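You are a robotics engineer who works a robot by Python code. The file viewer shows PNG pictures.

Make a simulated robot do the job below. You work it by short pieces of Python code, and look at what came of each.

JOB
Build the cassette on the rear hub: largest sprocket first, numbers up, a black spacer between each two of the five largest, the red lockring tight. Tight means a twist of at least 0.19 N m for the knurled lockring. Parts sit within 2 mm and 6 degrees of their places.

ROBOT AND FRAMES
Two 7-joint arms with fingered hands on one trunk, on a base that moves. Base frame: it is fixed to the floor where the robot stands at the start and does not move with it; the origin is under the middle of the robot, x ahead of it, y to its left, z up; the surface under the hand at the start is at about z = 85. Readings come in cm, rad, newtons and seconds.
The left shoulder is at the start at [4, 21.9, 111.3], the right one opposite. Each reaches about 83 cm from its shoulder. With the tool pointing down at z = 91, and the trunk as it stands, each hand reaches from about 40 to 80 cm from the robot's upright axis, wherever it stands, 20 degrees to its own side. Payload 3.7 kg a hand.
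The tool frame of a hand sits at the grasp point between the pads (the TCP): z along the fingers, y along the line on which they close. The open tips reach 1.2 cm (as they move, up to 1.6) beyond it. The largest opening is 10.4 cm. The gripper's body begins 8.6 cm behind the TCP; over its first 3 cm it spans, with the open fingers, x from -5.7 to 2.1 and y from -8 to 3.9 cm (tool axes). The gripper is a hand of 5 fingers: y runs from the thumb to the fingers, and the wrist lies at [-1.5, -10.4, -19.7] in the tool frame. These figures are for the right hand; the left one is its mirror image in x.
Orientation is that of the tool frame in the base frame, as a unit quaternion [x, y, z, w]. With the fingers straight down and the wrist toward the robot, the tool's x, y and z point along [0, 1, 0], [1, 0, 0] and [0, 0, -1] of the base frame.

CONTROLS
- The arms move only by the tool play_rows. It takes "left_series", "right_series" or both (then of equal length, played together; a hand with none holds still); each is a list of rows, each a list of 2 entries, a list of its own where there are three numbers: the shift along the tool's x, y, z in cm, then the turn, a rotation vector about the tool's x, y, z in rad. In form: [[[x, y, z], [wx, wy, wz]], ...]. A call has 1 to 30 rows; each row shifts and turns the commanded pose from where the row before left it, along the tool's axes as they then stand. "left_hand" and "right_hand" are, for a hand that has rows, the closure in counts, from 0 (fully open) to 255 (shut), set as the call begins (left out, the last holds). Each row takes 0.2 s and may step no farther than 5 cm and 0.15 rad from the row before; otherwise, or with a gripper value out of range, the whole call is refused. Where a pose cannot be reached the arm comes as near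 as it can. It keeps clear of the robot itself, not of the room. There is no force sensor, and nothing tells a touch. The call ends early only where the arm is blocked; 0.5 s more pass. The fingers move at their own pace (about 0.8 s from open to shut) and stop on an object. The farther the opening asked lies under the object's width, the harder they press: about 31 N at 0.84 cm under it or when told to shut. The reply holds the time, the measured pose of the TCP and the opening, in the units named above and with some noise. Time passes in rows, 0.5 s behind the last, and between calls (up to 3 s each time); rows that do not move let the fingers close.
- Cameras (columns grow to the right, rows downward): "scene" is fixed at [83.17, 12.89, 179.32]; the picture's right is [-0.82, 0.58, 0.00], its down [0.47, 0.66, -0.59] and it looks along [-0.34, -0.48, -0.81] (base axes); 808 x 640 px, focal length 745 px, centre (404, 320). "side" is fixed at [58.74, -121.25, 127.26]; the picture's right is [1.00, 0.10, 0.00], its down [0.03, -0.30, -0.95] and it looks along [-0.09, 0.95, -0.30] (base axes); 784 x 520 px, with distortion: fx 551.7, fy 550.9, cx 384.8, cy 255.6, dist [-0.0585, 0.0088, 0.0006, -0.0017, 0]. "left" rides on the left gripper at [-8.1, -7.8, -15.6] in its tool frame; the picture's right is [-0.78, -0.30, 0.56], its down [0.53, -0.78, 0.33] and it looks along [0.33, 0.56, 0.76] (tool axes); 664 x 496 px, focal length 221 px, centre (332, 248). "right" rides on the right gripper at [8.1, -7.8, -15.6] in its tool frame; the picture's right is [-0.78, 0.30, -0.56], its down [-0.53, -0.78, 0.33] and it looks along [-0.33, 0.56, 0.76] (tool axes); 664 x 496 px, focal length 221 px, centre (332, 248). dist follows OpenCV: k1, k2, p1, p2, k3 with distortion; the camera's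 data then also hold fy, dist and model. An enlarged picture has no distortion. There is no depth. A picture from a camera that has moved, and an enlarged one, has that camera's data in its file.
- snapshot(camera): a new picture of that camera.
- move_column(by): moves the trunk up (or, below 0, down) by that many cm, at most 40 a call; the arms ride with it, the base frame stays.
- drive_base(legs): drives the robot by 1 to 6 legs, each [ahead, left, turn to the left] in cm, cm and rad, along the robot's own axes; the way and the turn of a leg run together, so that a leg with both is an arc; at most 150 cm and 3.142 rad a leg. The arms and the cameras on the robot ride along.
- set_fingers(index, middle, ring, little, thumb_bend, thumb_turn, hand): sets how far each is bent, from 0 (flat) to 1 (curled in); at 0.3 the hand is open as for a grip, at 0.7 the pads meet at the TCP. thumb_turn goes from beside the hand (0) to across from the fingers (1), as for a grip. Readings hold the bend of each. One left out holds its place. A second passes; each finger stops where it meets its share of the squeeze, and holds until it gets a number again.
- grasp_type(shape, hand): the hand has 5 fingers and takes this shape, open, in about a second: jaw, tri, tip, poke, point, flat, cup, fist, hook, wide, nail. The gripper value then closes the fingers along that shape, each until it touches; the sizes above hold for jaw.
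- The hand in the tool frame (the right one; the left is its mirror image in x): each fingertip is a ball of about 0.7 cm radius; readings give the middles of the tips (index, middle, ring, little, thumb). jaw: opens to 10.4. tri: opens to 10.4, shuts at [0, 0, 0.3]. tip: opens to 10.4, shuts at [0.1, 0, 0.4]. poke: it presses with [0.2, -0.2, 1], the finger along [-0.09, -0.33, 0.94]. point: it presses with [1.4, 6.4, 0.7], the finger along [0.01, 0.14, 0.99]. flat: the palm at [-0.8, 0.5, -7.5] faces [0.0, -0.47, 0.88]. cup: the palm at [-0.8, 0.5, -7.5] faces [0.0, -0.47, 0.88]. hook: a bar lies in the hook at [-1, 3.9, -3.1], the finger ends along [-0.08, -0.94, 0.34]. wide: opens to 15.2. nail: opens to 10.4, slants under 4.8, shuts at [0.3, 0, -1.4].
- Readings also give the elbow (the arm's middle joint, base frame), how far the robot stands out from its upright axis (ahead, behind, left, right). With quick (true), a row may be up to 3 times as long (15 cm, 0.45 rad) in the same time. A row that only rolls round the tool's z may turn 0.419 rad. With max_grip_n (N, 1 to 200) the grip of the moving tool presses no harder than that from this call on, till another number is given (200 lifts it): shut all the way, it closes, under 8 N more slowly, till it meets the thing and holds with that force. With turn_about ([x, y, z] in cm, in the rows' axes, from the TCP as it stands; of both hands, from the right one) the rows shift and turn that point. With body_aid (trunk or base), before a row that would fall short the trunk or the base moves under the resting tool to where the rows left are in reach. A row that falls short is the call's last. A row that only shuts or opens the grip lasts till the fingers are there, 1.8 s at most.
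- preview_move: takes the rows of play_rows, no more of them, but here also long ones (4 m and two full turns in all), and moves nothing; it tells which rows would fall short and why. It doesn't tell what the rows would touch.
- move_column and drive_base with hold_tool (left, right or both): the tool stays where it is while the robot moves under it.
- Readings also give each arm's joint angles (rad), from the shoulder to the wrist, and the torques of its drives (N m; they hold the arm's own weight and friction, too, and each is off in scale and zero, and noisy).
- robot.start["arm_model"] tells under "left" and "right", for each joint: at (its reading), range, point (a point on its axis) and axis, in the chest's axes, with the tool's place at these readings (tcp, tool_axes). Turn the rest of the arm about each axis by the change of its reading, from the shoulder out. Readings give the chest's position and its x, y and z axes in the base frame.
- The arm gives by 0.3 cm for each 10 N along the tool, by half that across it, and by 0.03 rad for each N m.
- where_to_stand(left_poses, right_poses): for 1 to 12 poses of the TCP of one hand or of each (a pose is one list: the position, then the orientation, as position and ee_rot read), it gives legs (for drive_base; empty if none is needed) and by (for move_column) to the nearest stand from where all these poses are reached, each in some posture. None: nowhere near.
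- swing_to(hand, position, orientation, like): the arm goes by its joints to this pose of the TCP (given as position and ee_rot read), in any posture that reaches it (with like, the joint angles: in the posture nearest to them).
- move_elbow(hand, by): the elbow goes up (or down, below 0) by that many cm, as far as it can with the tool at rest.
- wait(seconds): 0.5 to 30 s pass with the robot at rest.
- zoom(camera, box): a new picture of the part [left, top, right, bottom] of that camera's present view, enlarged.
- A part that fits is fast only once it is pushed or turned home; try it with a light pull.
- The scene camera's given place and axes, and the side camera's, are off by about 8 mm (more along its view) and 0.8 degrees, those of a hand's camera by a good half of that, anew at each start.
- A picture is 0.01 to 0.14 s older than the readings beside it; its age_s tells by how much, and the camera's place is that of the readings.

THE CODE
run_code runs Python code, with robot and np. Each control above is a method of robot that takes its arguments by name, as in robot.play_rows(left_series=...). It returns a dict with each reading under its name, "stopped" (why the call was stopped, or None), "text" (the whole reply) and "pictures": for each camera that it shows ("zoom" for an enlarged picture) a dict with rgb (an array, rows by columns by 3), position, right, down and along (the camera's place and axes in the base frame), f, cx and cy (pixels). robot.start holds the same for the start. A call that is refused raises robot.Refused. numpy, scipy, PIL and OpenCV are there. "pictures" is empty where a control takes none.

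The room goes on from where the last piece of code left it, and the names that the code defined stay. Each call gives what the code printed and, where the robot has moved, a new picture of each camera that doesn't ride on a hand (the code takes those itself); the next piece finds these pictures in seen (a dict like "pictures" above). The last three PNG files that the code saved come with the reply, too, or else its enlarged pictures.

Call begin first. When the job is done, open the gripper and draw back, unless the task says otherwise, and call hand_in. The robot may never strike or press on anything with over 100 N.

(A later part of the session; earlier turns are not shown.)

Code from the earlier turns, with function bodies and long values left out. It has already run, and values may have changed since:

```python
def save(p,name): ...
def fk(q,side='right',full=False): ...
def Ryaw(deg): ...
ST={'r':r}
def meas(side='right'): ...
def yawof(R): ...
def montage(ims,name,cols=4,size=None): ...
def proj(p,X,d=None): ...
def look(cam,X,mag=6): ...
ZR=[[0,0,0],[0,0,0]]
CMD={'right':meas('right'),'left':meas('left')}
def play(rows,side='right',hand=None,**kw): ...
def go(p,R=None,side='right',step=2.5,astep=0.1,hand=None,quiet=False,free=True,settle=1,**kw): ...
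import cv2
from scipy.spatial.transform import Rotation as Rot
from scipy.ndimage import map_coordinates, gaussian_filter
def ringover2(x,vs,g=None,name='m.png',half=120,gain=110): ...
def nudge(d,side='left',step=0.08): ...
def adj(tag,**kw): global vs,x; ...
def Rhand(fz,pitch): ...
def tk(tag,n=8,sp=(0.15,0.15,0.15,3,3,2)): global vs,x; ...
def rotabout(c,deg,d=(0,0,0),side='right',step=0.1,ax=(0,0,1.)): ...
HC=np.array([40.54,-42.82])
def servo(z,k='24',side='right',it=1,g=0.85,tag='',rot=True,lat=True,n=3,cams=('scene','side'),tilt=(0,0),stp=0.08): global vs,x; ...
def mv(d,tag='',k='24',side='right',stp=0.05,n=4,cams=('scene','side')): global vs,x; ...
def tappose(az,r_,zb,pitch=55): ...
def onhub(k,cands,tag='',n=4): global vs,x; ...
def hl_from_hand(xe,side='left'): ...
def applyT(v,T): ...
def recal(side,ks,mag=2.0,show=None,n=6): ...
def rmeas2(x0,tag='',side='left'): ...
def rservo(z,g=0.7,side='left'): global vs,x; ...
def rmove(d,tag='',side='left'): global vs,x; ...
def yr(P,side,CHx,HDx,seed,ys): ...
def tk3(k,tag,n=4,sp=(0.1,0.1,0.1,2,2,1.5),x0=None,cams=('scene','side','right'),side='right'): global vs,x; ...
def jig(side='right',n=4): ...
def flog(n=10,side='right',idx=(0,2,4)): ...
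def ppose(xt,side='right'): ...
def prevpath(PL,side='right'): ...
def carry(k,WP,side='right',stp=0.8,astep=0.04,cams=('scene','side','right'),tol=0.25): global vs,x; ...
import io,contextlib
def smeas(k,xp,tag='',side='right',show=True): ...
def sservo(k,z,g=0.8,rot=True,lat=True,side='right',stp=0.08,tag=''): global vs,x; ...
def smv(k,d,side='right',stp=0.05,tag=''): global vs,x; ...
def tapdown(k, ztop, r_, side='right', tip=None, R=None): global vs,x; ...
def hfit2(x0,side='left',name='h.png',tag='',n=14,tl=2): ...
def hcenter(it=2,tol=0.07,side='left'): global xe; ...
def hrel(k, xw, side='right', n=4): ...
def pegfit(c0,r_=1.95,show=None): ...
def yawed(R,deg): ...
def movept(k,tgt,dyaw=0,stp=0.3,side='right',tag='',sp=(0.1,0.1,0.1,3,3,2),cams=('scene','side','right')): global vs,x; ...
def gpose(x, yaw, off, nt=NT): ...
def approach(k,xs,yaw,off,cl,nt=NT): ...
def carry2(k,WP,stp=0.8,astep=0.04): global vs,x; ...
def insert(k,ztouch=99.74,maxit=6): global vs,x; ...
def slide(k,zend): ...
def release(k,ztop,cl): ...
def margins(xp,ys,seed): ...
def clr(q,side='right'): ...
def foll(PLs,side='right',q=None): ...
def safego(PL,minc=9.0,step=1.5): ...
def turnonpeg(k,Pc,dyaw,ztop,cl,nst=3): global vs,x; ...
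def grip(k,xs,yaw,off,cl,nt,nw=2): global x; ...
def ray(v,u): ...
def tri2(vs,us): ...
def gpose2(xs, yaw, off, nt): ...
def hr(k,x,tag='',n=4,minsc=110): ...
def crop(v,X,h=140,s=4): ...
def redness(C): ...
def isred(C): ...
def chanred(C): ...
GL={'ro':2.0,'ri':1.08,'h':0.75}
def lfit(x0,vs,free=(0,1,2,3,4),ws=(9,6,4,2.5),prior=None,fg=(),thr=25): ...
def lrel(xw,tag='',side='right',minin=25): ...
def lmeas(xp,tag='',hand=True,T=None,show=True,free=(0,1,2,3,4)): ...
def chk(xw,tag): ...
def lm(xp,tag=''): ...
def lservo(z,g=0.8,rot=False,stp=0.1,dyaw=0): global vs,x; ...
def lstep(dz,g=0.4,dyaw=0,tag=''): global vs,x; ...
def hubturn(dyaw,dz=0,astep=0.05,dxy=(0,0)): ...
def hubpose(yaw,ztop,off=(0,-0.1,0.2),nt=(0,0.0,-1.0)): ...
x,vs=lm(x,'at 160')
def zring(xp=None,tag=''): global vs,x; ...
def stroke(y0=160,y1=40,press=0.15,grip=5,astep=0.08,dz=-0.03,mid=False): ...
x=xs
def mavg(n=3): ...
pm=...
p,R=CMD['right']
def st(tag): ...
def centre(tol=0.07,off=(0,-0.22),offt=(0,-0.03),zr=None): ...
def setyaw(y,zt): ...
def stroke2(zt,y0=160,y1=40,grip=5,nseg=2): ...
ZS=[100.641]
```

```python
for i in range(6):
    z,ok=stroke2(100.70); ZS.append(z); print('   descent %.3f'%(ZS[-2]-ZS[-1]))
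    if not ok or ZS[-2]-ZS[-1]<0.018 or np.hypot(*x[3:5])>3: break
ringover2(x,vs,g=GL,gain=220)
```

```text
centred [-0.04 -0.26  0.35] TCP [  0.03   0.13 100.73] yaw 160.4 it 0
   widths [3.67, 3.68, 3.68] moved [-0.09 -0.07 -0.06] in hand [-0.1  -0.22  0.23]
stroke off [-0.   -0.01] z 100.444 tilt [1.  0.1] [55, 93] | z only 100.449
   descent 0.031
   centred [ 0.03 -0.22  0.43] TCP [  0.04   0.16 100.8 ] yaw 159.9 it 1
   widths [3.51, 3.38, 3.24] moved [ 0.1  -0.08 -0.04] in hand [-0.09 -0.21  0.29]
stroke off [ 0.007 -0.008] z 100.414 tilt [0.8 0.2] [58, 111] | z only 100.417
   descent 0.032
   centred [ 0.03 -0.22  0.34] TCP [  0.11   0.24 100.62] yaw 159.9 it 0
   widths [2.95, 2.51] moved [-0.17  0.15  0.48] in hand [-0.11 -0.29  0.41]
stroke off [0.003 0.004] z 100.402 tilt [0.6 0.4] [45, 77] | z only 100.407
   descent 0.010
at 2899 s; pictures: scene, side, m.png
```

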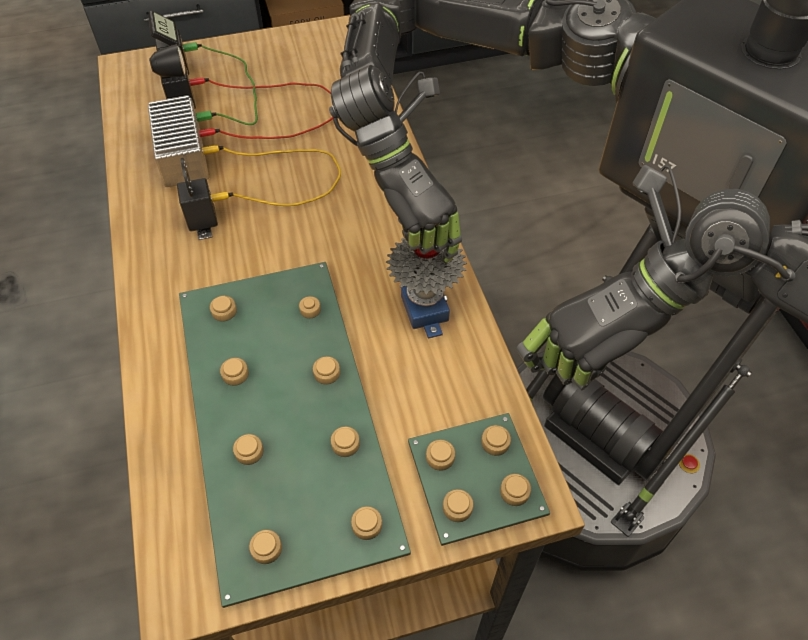

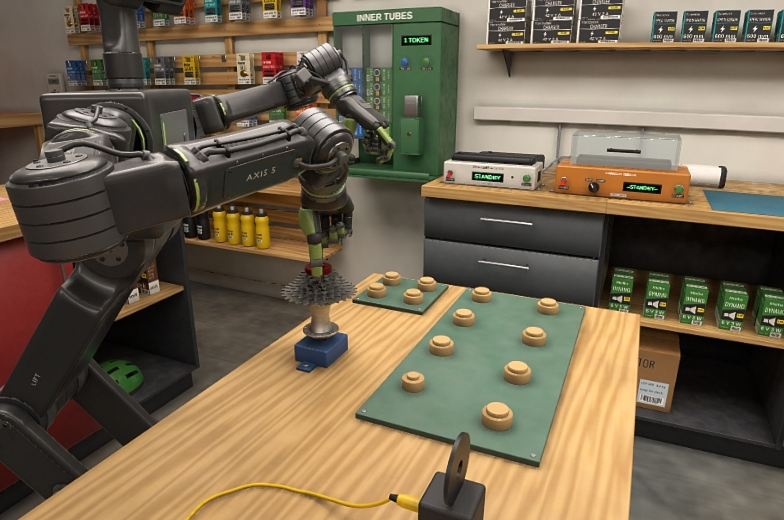

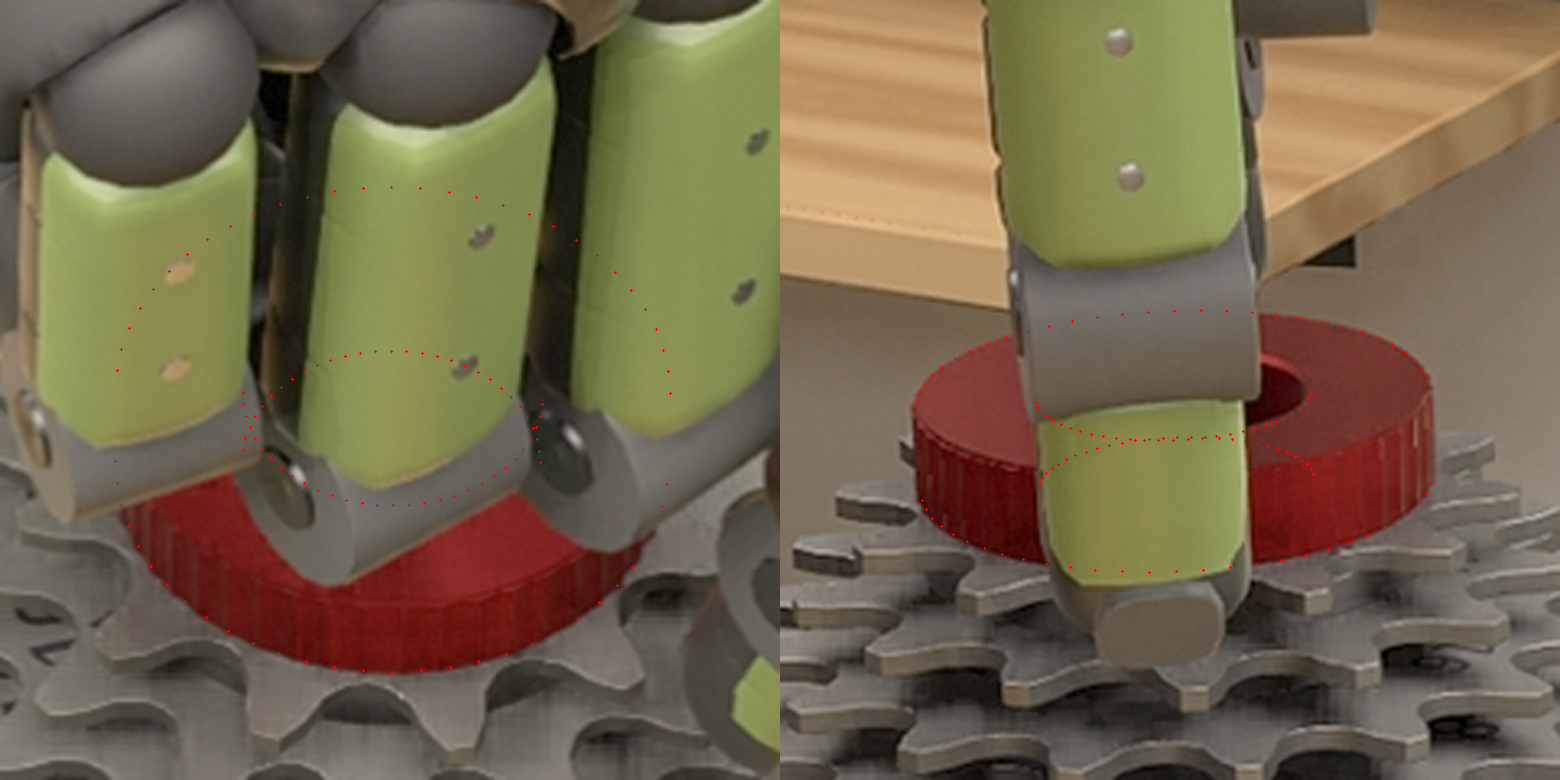

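```python
pm,Rm=mavg(3); print(pm-CMD['right'][0]); CMD['right']=(pm,Rm)
centre()
setyaw(170,100.58); pm=centre(); pm,Rm=mavg(4); print('tool z',pm[2]); 
nudge([0,0,100.58-pm[2]],'right'); pm,Rm=mavg(4); print('tool z',pm[2]); CMD['right']=(np.r_[CMD['right'][0][:2],pm[2]],CMD['right'][1])
va=look('side',[*HC,100.3],6)
r=play([ZR]*6,'right',255,max_grip_n=5); st('closed'); pm,Rm=mavg(3); print(pm)
vb=look('side',[*HC,100.3],6)
def cropw(v,X,hw=130,hh=70,s=5):
    u=proj(v,X)[0].astype(int); im=v['rgb'][max(0,u[1]-hh):u[1]+hh,max(0,u[0]-hw):u[0]+hw].astype(float); im=(255*np.clip(im/200,0,1)**0.7).astype(np.uint8)
    return cv2.resize(np.ascontiguousarray(im),None,fx=s,fy=s,interpolation=cv2.INTER_CUBIC)
montage([cropw(va,[*HC,100.3],160,80,5),cropw(vb,[*HC,100.3],160,80,5)],'m.png',cols=1)
```

```text
[-0.038  0.28   0.03 ]
   centred [-0.03 -0.26  0.37] TCP [  0.1    0.18 100.59] yaw 100.0 it 1
   centred [-0.01 -0.22  0.23] TCP [  0.01   0.17 100.54] yaw 169.9 it 2
tool z 100.54
tool z 100.54
closed TCP-HC [  0.08   0.16 100.67] w 2.98 [[0.05, 1.88, 0.37], [-0.05, -2.23, 0.21]] tq [11.66 -0.11  4.71 -0.7  -0.14  0.08 -0.04]
[ 40.633 -42.647 100.697]
at 2917 s; pictures: scene, side, m.png
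```

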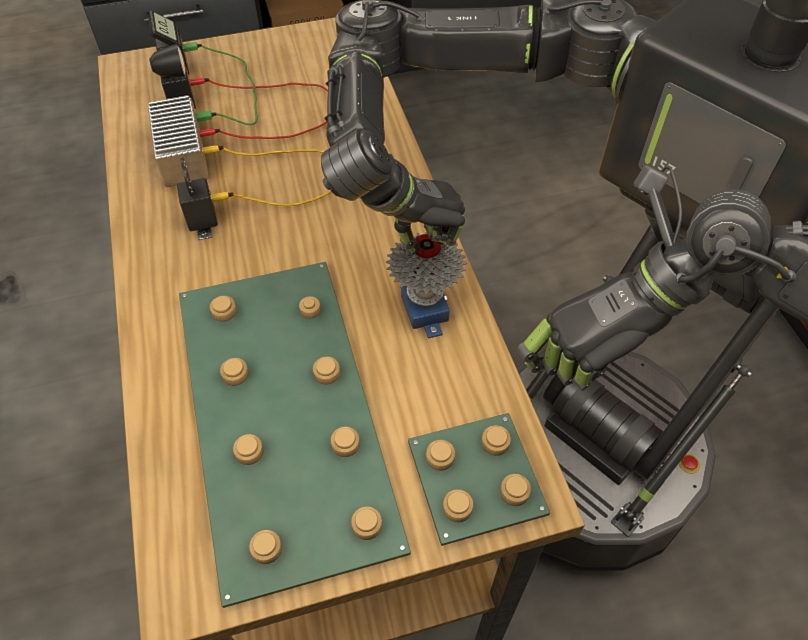

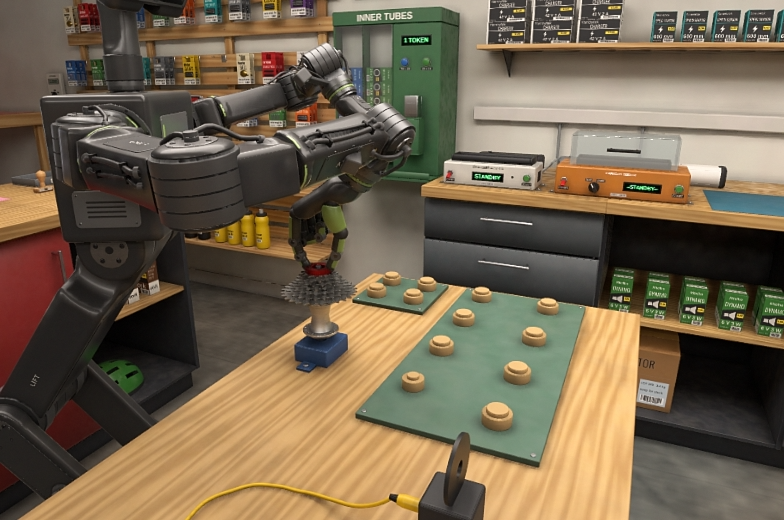

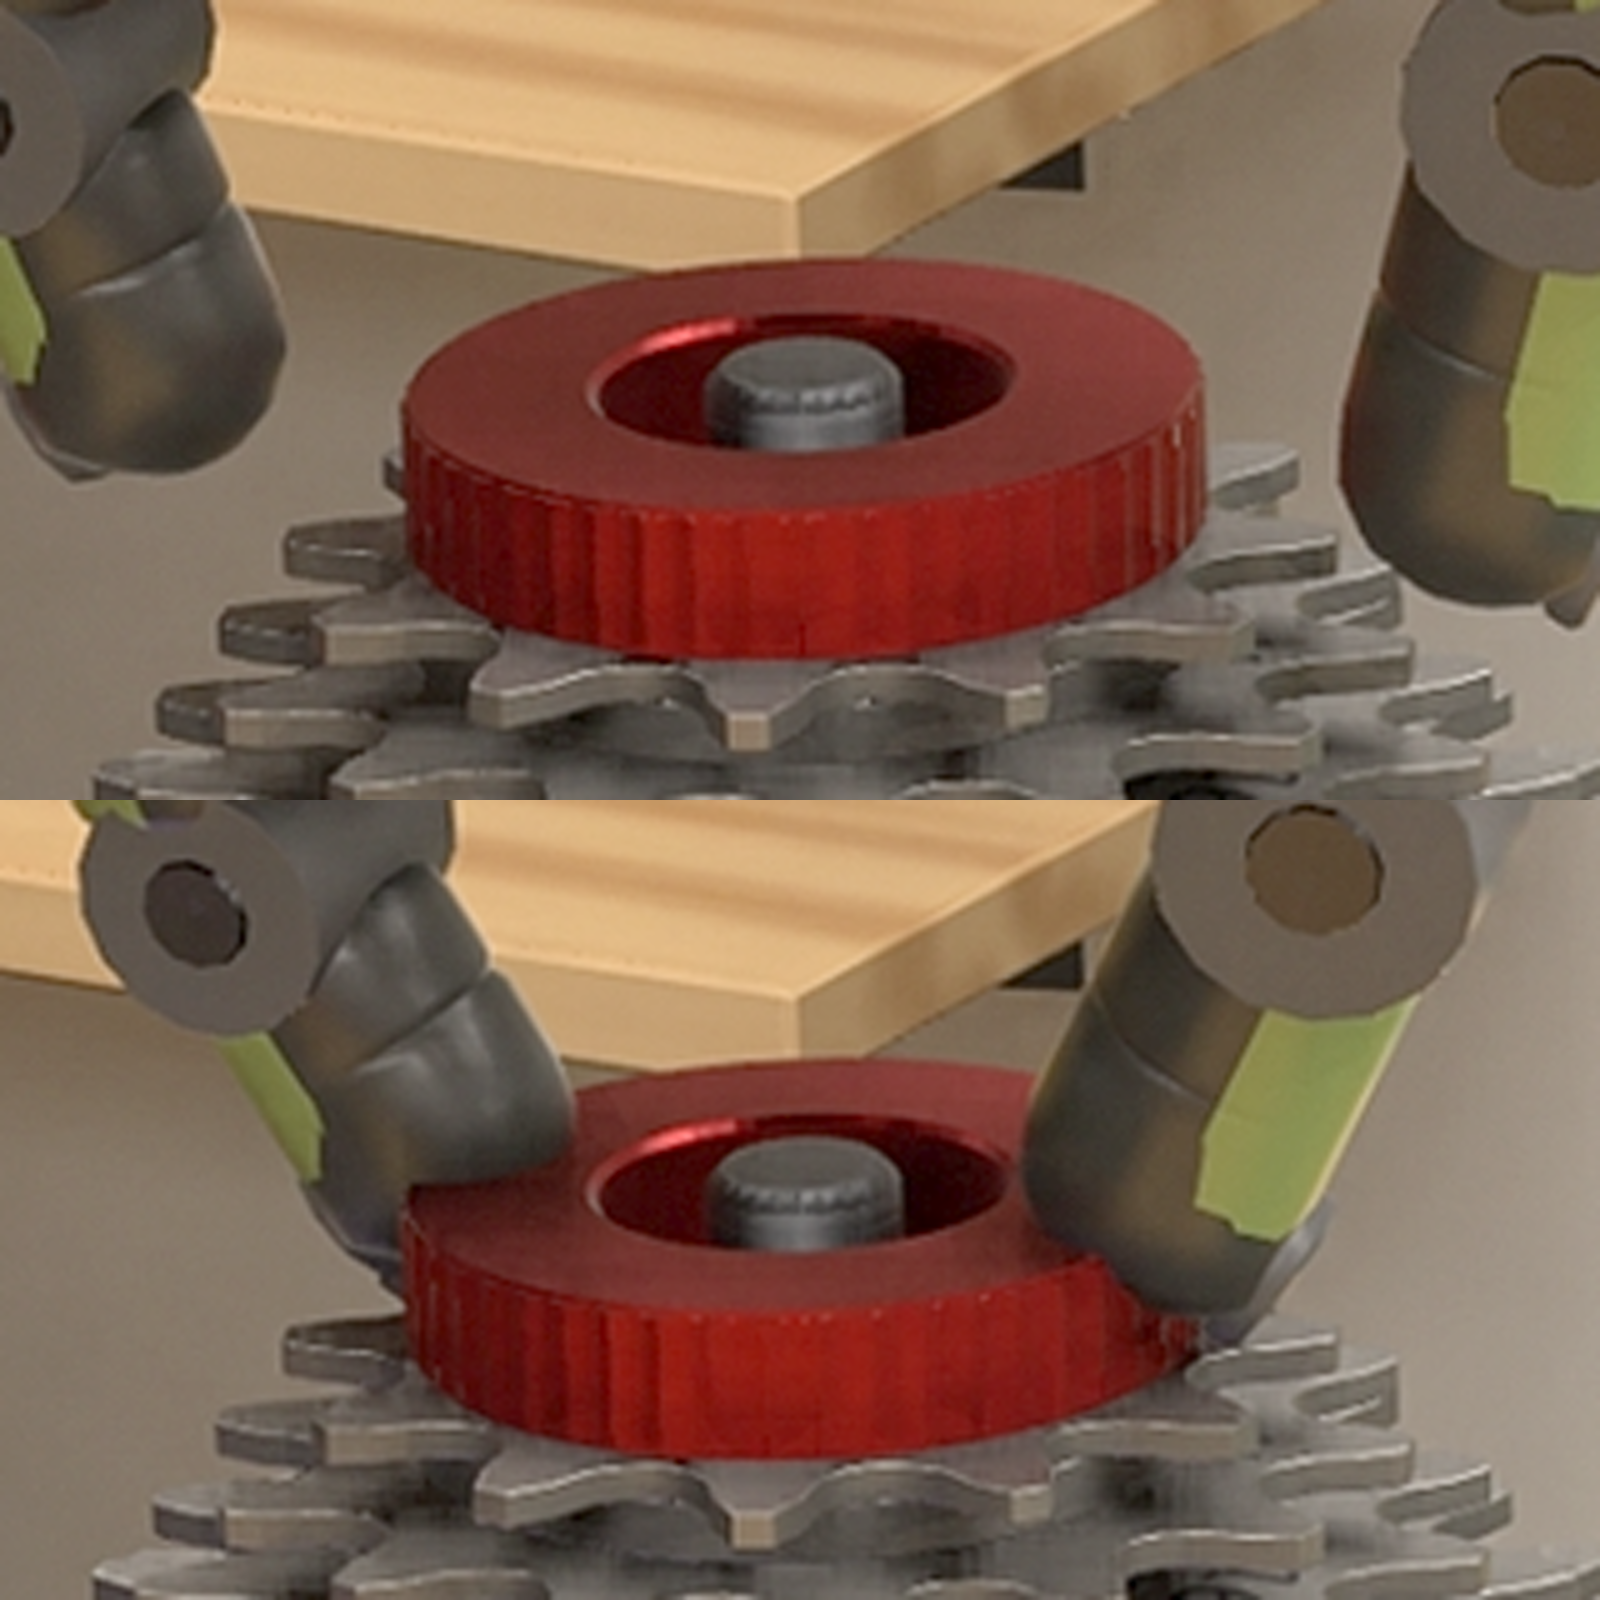

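```python
r=play([ZR]*3,'right',112,max_grip_n=200); pm,Rm=mavg(3); print('open',pm,np.array(ST['r']['right_fingertips'])[[0,4]])
CMD['right']=(np.r_[CMD['right'][0][:2],pm[2]],CMD['right'][1])
am=robot.start['arm_model']['right']; print(am if len(str(am))<2500 else list(am))
TQ=[]
for i in range(10):
    ST['r']=robot.wait(seconds=0.5); TQ.append(ST['r']['right_joint torques'])
print(np.mean(TQ,0).round(3),np.std(TQ,0).round(3))
save(look('side',[*HC,100.3],6),'m.png')
```

```text
open [ 40.57 -42.64 100.47] [[-0.02  3.47  0.36]
 [-0.03 -3.76  0.38]]
{'at': [1.96123, 1.32121, -0.85661, 2.05443, 1.74062, -2.01202, 0.7477], 'range': [[-1.15192, 2.96706], [-0.40143, 2.56563], [-2.56563, 2.56563], [0.03491, 2.51327], [-2.86234, 2.86234], [-2.00713, 2.00713], [-3.00197, 3.00197]], 'point': [[3.88, -14.85, 0.09], [3.88, -21.7, 0.1], [6.06, -30.92, 1.02], [11.98, -52.06, 4.92], [15.33, -47.82, 12.83], [20.74, -35.53, 27.53], [24.05, -35.54, 23.14]], 'axis': [[0.0, -1.0, 0.0019], [0.3816, -0.0017, -0.9243], [0.2283, -0.9688, 0.0961], [-0.875, -0.1609, 0.4565], [0.2717, 0.6172, 0.7384], [0.5428, -0.7319, 0.4121], [0.6026, -0.0024, -0.798]], 'slides': [False, False, False, False, False, False, False], 'tcp': [31.2, -34.09, 7.81], 'tool_axes': [[-0.0002, 1.0, -0.0032], [1.0, 0.0002, 0.001], [0.001, -0.0032, -1.0]]}
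[12.531  0.249  5.612  0.042  0.633 -0.182  0.037] [0.097 0.109 0.036 0.114 0.021 0.019 0.013]
at 2925 s; pictures: scene, side, m.png
```

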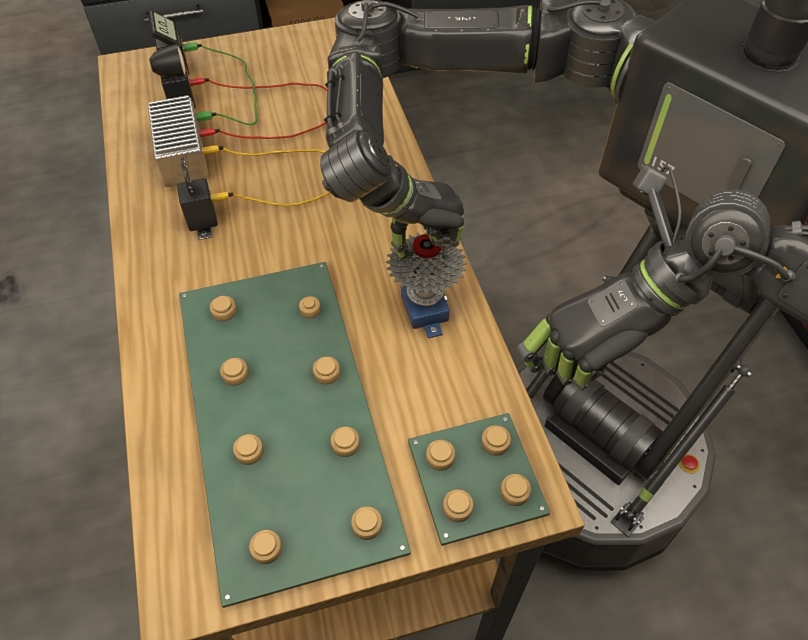

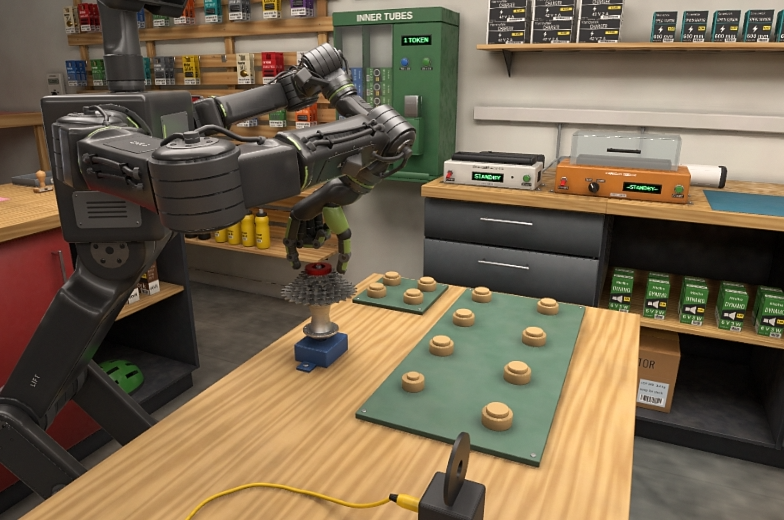

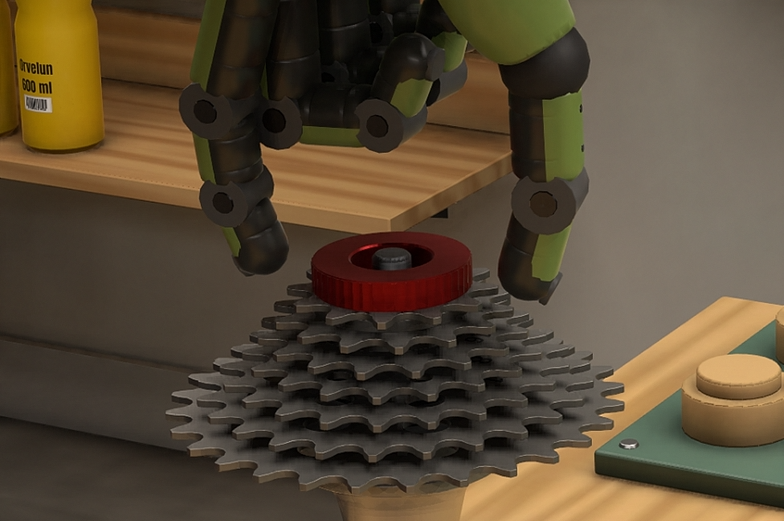

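```python
SIG=np.array([0.6,0.6,0.35,0.45,0.12,0.12,0.02])
def jac():
    r=ST['r']; pos,Rt,P,A=fk(np.array(r['right_joint angles']),'right',True)
    return np.array([np.r_[Rt.T@np.cross(A[i],(pos-P[i])/100),Rt.T@A[i]] for i in range(7)])
def tqavg(n=4):
    T=[]
    for i in range(n):
        ST['r']=robot.wait(seconds=0.5); T.append(ST['r']['right_joint torques'])
    return np.mean(T,0)
def wrench(dt):
    # what the hand exerts, tool axes: F (N), M (N m); +Mz = clockwise seen from above
    J=jac(); A=np.r_[J/SIG[:,None],np.diag([1/30,1/30,1/30,1/0.25,1/0.02,1/3])]; return np.linalg.lstsq(A,np.r_[dt/SIG,np.zeros(6)],rcond=None)[0]
def setz(zt,n=4):
    for i in range(3):
        pm,Rm=mavg(n); d=zt-pm[2]
        if abs(d)<0.04: break
        nudge([0,0,d*0.9],'right')
    CMD['right']=(np.r_[CMD['right'][0][:2],pm[2] if abs(d)<0.04 else zt],CMD['right'][1]); print('   tool z %.2f'%pm[2])
nudge([0,0,0.25],'right'); setyaw(160,CMD['right'][0][2]); centre(); setz(100.72)
t0=tqavg(4)
r=play([ZR]*6,'right',255,max_grip_n=5); st('closed'); print('  wrench',wrench(tqavg(3)-t0).round(2)); st('later')
if ST['r']['right_width']>3.1:
    for i in range(6):
        hubturn(-20,0,astep=0.06); st('yaw %.0f'%yawof(CMD['right'][1]))
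        if ST['r']['right_width']<2.9 or np.linalg.norm(meas('right')[0][:2]-HC)>0.6: break
t1=tqavg(3); r=play([ZR]*3,'right',112,max_grip_n=200); t2=tqavg(3); print('  wrench at end',wrench(t1-t2).round(2),(t1-t2).round(2))
z=zring(tag='after'); ZS.append(z)
ringover2(x,vs,g=GL,gain=220)
```

```text
centred [-0.03 -0.23  0.52] TCP [  0.07   0.1  100.82] yaw 160.0 it 0
   tool z 100.65
closed TCP-HC [ -0.12   0.13 100.76] w 3.43 [[0.0, 2.46, 0.5], [0.01, -2.48, 0.31]] tq [11.98  0.39  5.6  -0.32  0.27 -0.01  0.02]
  wrench [-0.11 -1.7   1.1  -0.02 -0.    0.03]
later TCP-HC [ -0.12   0.13 100.76] w 3.43 [[0.0, 2.46, 0.5], [0.01, -2.48, 0.31]] tq [12.21  0.5   5.63 -0.46  0.26 -0.02  0.03]
yaw 140 TCP-HC [  0.11   0.27 100.87] w 3.41 [[0.14, 2.37, 0.43], [0.01, -2.48, 0.31]] tq [10.3   0.78  5.38 -0.06  0.28  0.14  0.05]
yaw 120 TCP-HC [  0.09   0.23 100.9 ] w 3.57 [[-0.13, 2.4, 0.38], [0.01, -2.48, 0.31]] tq [ 9.67  1.37  5.53  0.23  0.47 -0.1   0.12]
yaw 100 TCP-HC [  0.04   0.11 100.83] w 3.57 [[-0.13, 2.4, 0.38], [-0.06, -2.65, 0.23]] tq [ 7.57  1.38  4.82 -0.14  0.11  0.05  0.08]
yaw 80 TCP-HC [  0.06   0.19 100.93] w 3.45 [[0.03, 2.23, 0.25], [-0.11, -2.54, 0.29]] tq [ 6.51  0.56  4.25 -0.51 -0.04  0.09  0.05]
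yaw 60 TCP-HC [  0.     0.2  101.06] w 3.17 [[0.1, 2.22, 0.39], [-0.16, -2.44, 0.24]] tq [ 5.67  0.71  3.82 -0.33 -0.28 -0.19  0.  ]
yaw 40 TCP-HC [  0.22   0.19 101.23] w 2.92 [[0.13, 1.91, 0.31], [-0.12, -2.08, 0.26]] tq [ 4.45  0.62  2.8  -0.71 -0.1  -0.43 -0.04]
  wrench at end [-0.95 -0.38  7.97  0.01 -0.    0.01] [-2.47  0.23 -2.53 -0.12  0.11 -0.96 -0.1 ]
after off [ 0.007 -0.006] z 100.377 tilt [0.8 0.1] [58, 109] | z only 100.382
at 2957 s; pictures: scene, side, m.png
```

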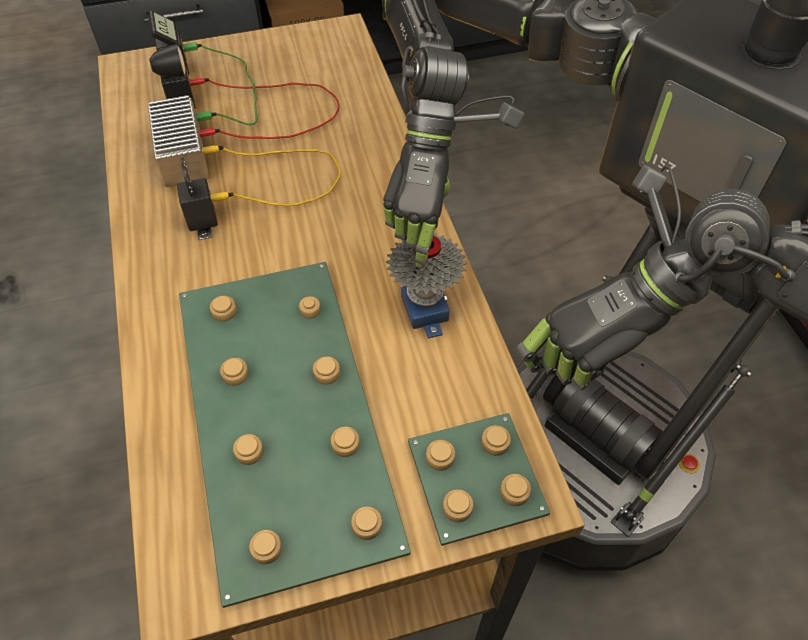

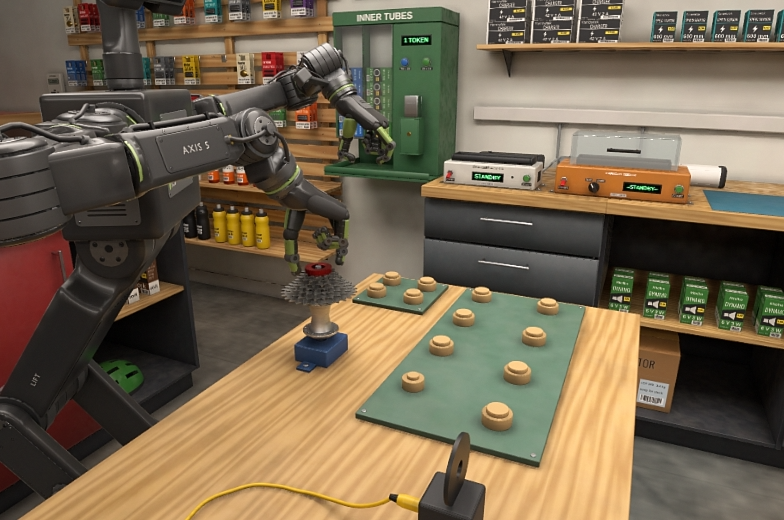

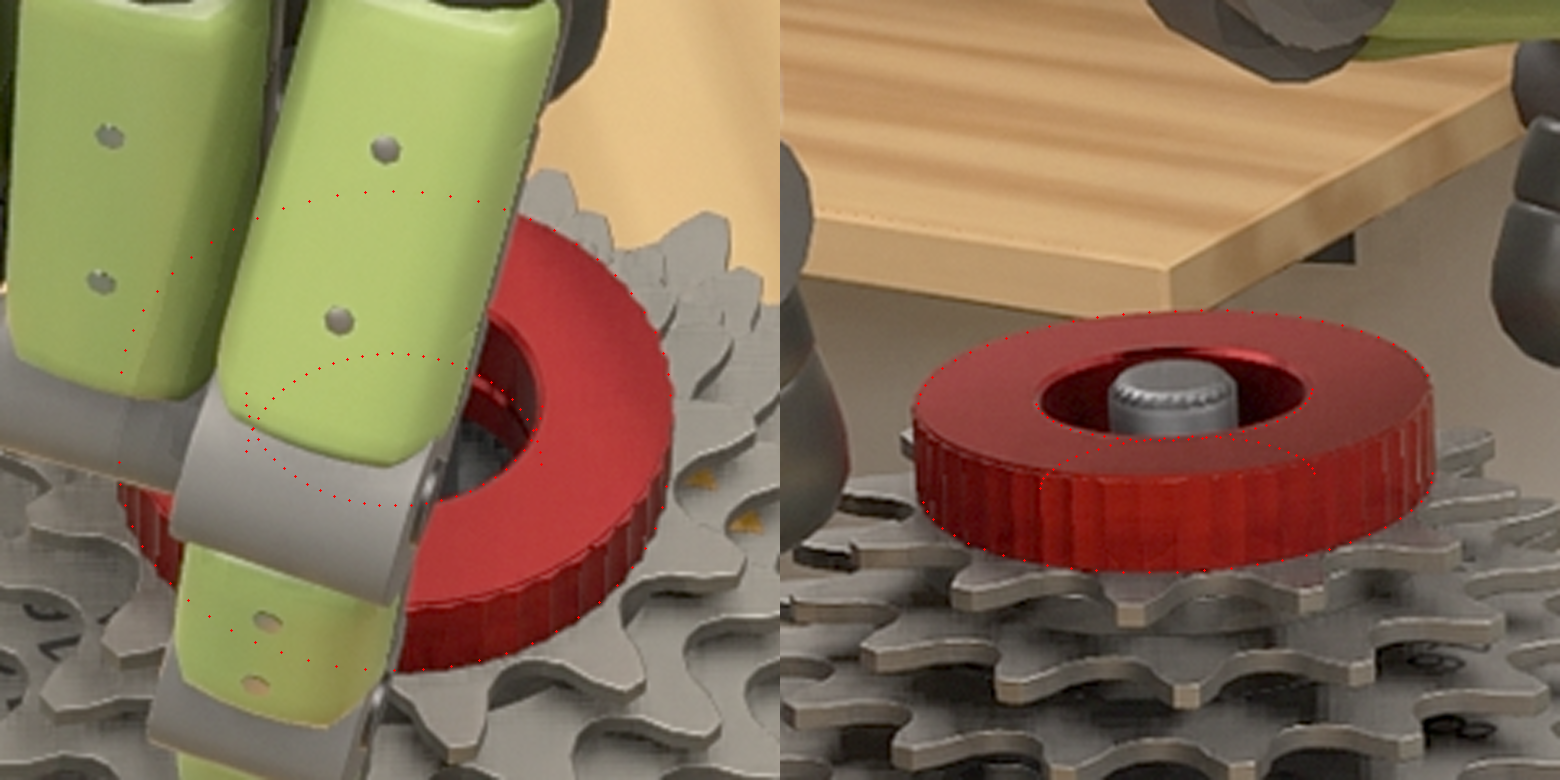

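```python
def rebase():
    pm,Rm=mavg(3); e=pm-CMD['right'][0]; CMD['right']=(pm,Rm); return e
print(rebase()); centre(); setyaw(160,100.72); centre(); setz(100.70)
BASE={}
BASE[160]=tqavg(2)
for i in range(12):
    hubturn(-10,0,astep=0.06); BASE[150-10*i]=tqavg(2)
for k_,v_ in BASE.items(): print(k_,v_.round(2))
def base(y):
    ys=sorted(BASE); return np.array([np.interp(y,ys,[BASE[k][j] for k in ys]) for j in range(7)])
def twist(y0,steps,zt,grip=5,press=0.0,astep=0.05,wmin=2.9,mmax=0.5,pre=None,n=2):
    setyaw(y0+4,CMD['right'][0][2]); hubturn(-4,0); centre(); setz(zt)
    if pre: play([ZR]*3,'right',pre,max_grip_n=200)
    r=play([ZR]*6,'right',255,max_grip_n=grip); out=[]
    def log(tag):
        t=tqavg(n); r=ST['r']; w=wrench(t-base(yawof(CMD['right'][1]))); pm=meas('right')[0]
        print('  ',tag,'TCP',np.round(pm-np.r_[HC,0],2),'w %.2f'%r['right_width'],np.array(r['right_fingertips'])[[0,4]].tolist(),'F',w[:3].round(1),'Mz %.3f'%w[5],'j7 %.2f'%t[6]); out.append(w); return t,w,pm
    t,w,pm=log('closed')
    if press: nudge([0,0,-press],'right'); t,w,pm=log('pressed')
    for d in steps:
        if ST['r']['right_width']<wmin or np.linalg.norm(pm[:2]-HC)>0.7 or w[5]>mmax or np.linalg.norm(w[:3])>35: break
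        hubturn(-d,0,astep=astep); t,w,pm=log('yaw %.0f'%yawof(CMD['right'][1]))
    ST['held']=look('side',[*HC,100.3],6)
    r=play([ZR]*3,'right',112,max_grip_n=200); t2=tqavg(3); print('   by release',wrench(t-t2).round(3))
    if press: nudge([0,0,press],'right')
    z=zring(tag='   after'); ZS.append(z); print('   descent %.3f'%(ZS[-2]-ZS[-1])); return out
out=twist(160,[15]*5,100.68)
montage([cropw(ST['held'],[*HC,100.3],160,80,5),cropw(vs[1],[*HC,100.3],160,80,5)],'m.png',cols=1)
```

```text
[0.077 0.091 0.147]
   centred [ 0.01 -0.28  0.4 ] TCP [  0.1    0.11 100.86] yaw 40.4 it 0
   centred [ 0.02 -0.24  0.29] TCP [  0.     0.1  100.58] yaw 160.0 it 0
   tool z 100.76
160 [12.18  0.3   5.66  0.1   0.67 -0.11  0.03]
150 [11.84  0.06  5.71  0.05  0.7  -0.03  0.04]
140 [11.26  0.13  5.72 -0.06  0.7   0.06  0.03]
130 [10.52  0.18  5.88 -0.12  0.66  0.13  0.04]
120 [10.16  0.34  5.85 -0.02  0.64  0.23  0.05]
110 [ 9.59  0.66  5.79 -0.16  0.6   0.31  0.02]
100 [ 8.91  0.74  5.74 -0.16  0.53  0.4   0.  ]
90 [ 8.18  0.25  5.76 -0.14  0.42  0.49  0.04]
80 [ 7.71  0.64  5.74 -0.28  0.29  0.6   0.04]
70 [ 7.52  0.25  5.63 -0.31  0.17  0.65  0.04]
60 [ 6.9   0.51  5.35 -0.48  0.04  0.66  0.02]
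50 [ 6.72  0.44  5.28 -0.4  -0.15  0.66  0.02]
40 [ 6.56  0.7   5.16 -0.46 -0.32  0.62  0.02]
   centred [ 0.   -0.17  0.42] TCP [  0.05   0.09 100.79] yaw 160.0 it 0
   tool z 100.59
   closed TCP [  0.04   0.2  100.6 ] w 3.58 [[0.0, 2.38, 0.38], [-0.01, -2.53, 0.35]] F [-0.2 -1.8 -0.3] Mz 0.012 j7 0.01
   yaw 145 TCP [  0.05   0.21 100.64] w 3.47 [[-0.03, 2.57, 0.39], [-0.01, -2.53, 0.35]] F [-0.7 -1.   0. ] Mz 0.070 j7 0.06
   yaw 130 TCP [  0.18   0.17 100.82] w 3.42 [[-0.03, 2.57, 0.39], [-0.01, -2.53, 0.35]] F [-0.9 -1.3  0.5] Mz 0.079 j7 0.04
   yaw 115 TCP [  0.     0.34 101.06] w 2.59 [[0.12, 1.68, 0.46], [-0.11, -2.13, 0.21]] F [-2.2 -2.4  7. ] Mz 0.059 j7 -0.08
   by release [-2.113 -2.368  7.163 -0.084 -0.     0.05 ]
   after off [ 0.002 -0.007] z 100.360 tilt [0.5 0.8] [43, 63] | z only 100.374
   descent 0.008
at 3028 s; pictures: scene, side, m.png
```

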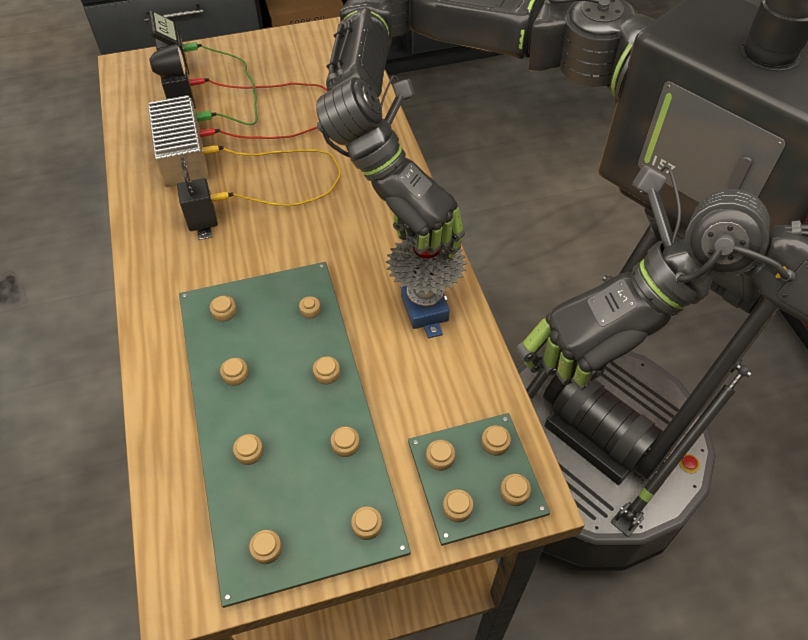

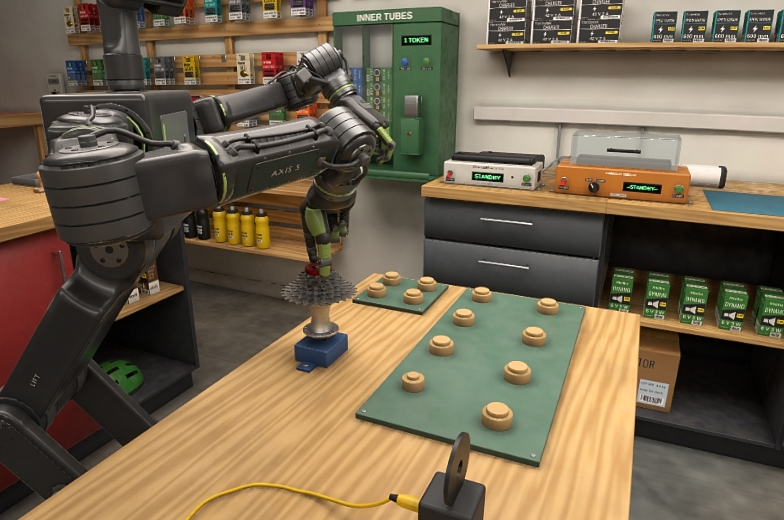

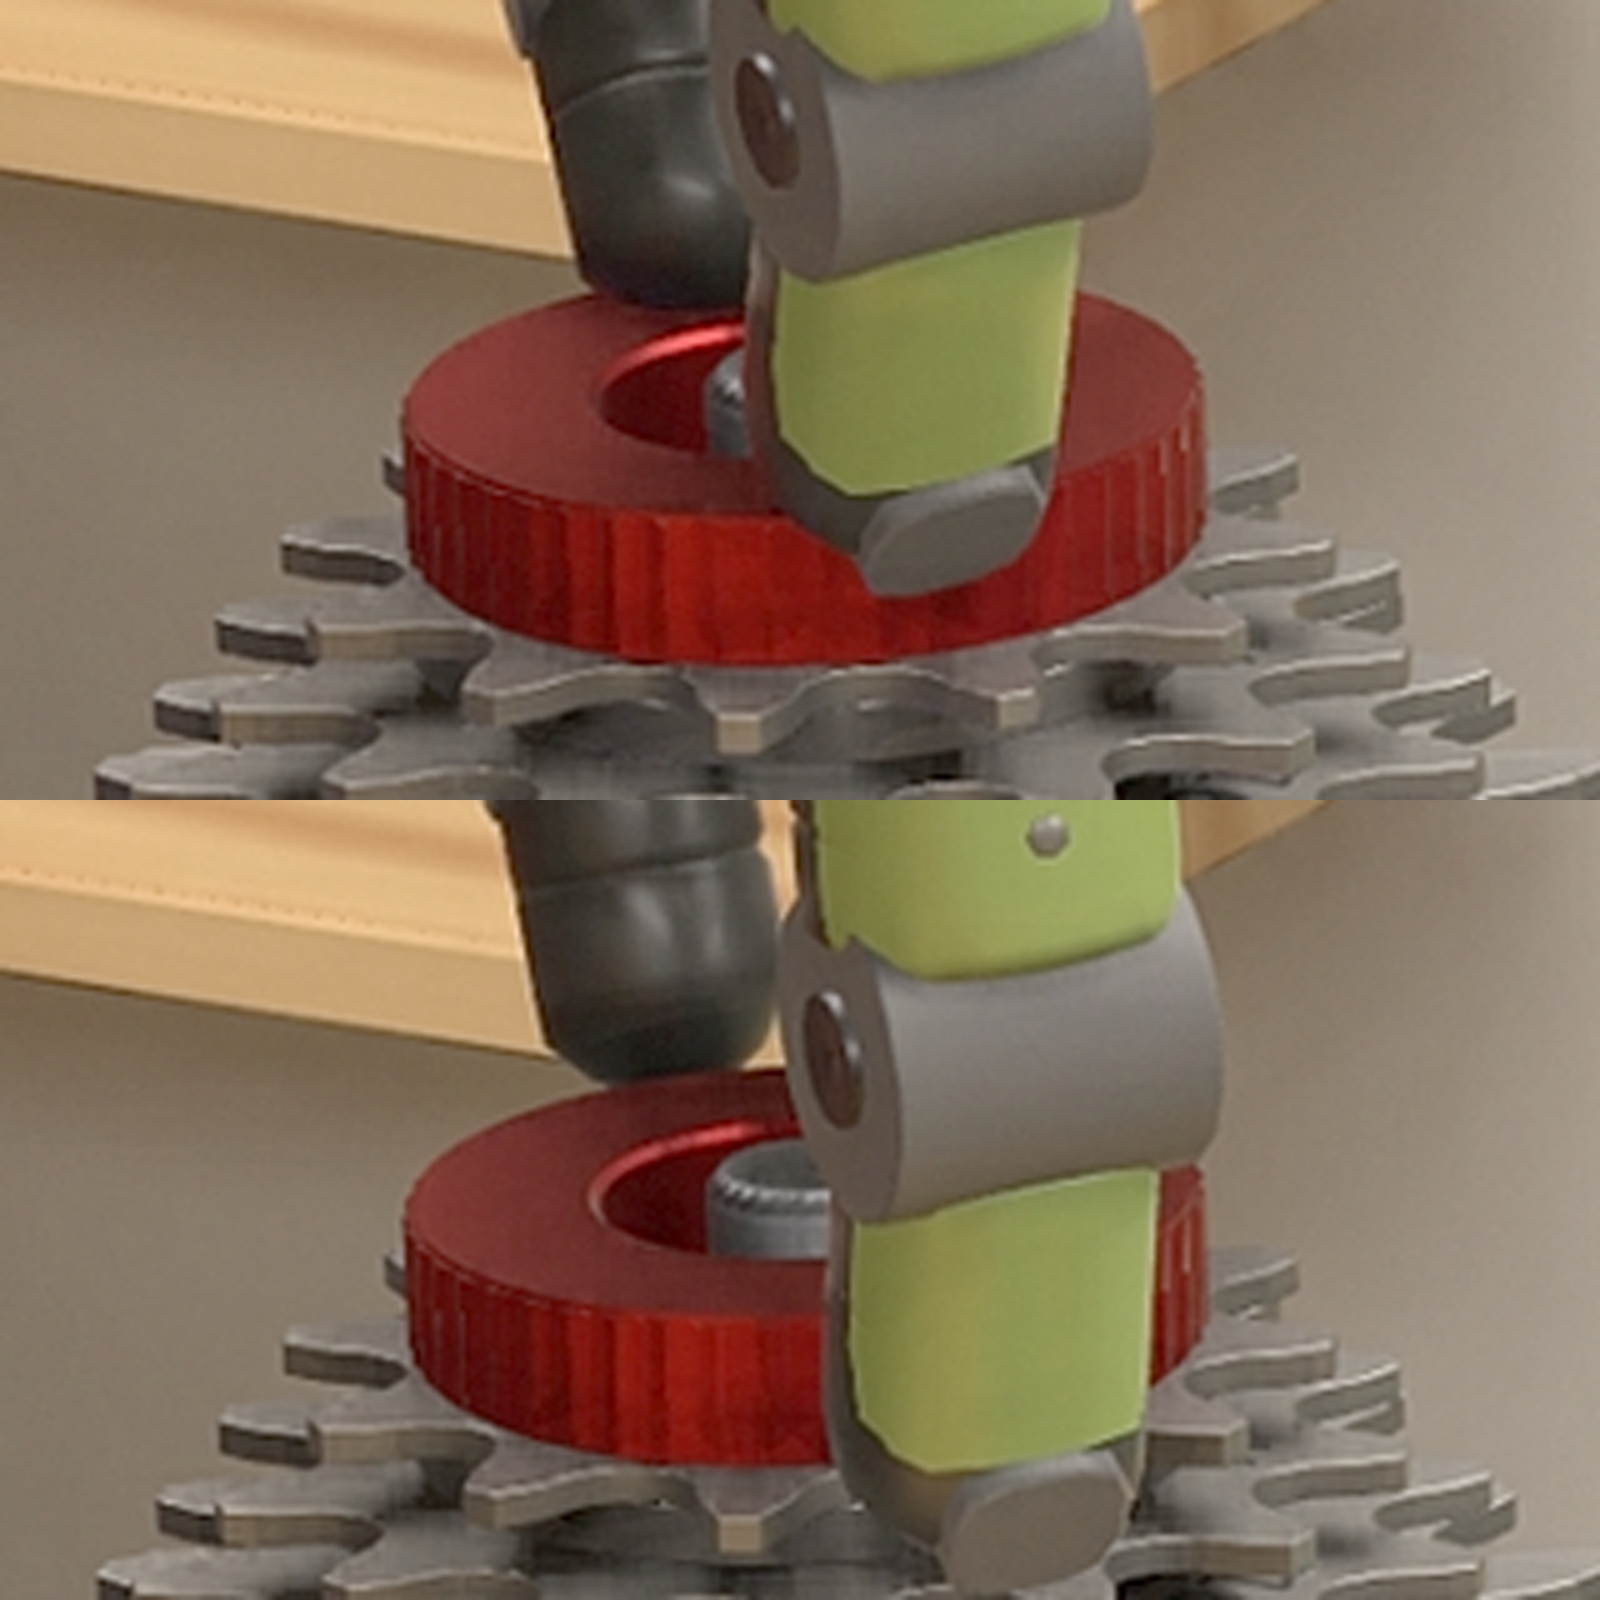

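```python
from scipy.ndimage import gaussian_filter1d
def knurl(v,zr,az0,half=62):
    a=np.radians(np.arange(az0-half,az0+half,0.25)); S=[]
    for dz in (0.18,0.28,0.38,0.48,0.58):
        X=np.c_[HC[0]+0.005+1.98*np.cos(a),HC[1]-0.007+1.98*np.sin(a),np.full(len(a),zr-dz)]; u=proj(v,X)
        S.append(map_coordinates(v['rgb'].astype(float).sum(-1),[u[:,1],u[:,0]],order=1))
    s=np.log(np.mean(S,0)+10); return np.degrees(a),s-gaussian_filter1d(s,14)
def kphase(v,zr,az0,N):
    a,s=knurl(v,zr,az0); z=(s*np.hanning(len(s))**0.3*np.exp(-1j*N*np.radians(a))).mean(); return np.degrees(-np.angle(z))/N,abs(z)
print(rebase()); centre(); setyaw(160,100.7); centre()
zring(tag='now')
for v,az in ((vs[1],-77),(vs[0],52)):
    Ns=np.arange(24,100); A=[kphase(v,x[2],az,N)[1] for N in Ns]; o=np.argsort(A)[::-1][:6]; print([(int(Ns[i]),round(A[i],4)) for i in o])
def unwrapimg(v,zr,az0):
    a=np.radians(np.arange(az0-80,az0+80,0.125)); rows=[]
    for dz in np.arange(-0.1,0.9,0.008):
        X=np.c_[HC[0]+0.005+1.98*np.cos(a),HC[1]-0.007+1.98*np.sin(a),np.full(len(a),zr-dz)]; u=proj(v,X)
        rows.append(np.stack([map_coordinates(v['rgb'][...,c].astype(float),[u[:,1],u[:,0]],order=1) for c in range(3)],-1))
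    return (255*np.clip(np.array(rows)/150,0,1)**0.6).astype(np.uint8)
montage([unwrapimg(vs[1],x[2],-77),unwrapimg(vs[0],x[2],52)],'m.png',cols=1)
```

```text
[0.143 0.103 0.03 ]
   centred [ 0.03 -0.21  0.35] TCP [  0.13   0.13 100.71] yaw 115.1 it 0
   centred [-0.04 -0.19  0.43] TCP [  0.04   0.29 100.57] yaw 159.8 it 0
now off [ 0.009 -0.006] z 100.369 tilt [0.6 0.2] [78, 115] | z only 100.371
[(43, np.float64(0.0234)), (42, np.float64(0.0226)), (44, np.float64(0.0192)), (41, np.float64(0.0167)), (49, np.float64(0.0135)), (50, np.float64(0.0134))]
[(41, np.float64(0.0144)), (42, np.float64(0.0129)), (40, np.float64(0.0109)), (43, np.float64(0.007)), (52, np.float64(0.0068)), (98, np.float64(0.006))]
at 3035 s; pictures: scene, side, m.png
```

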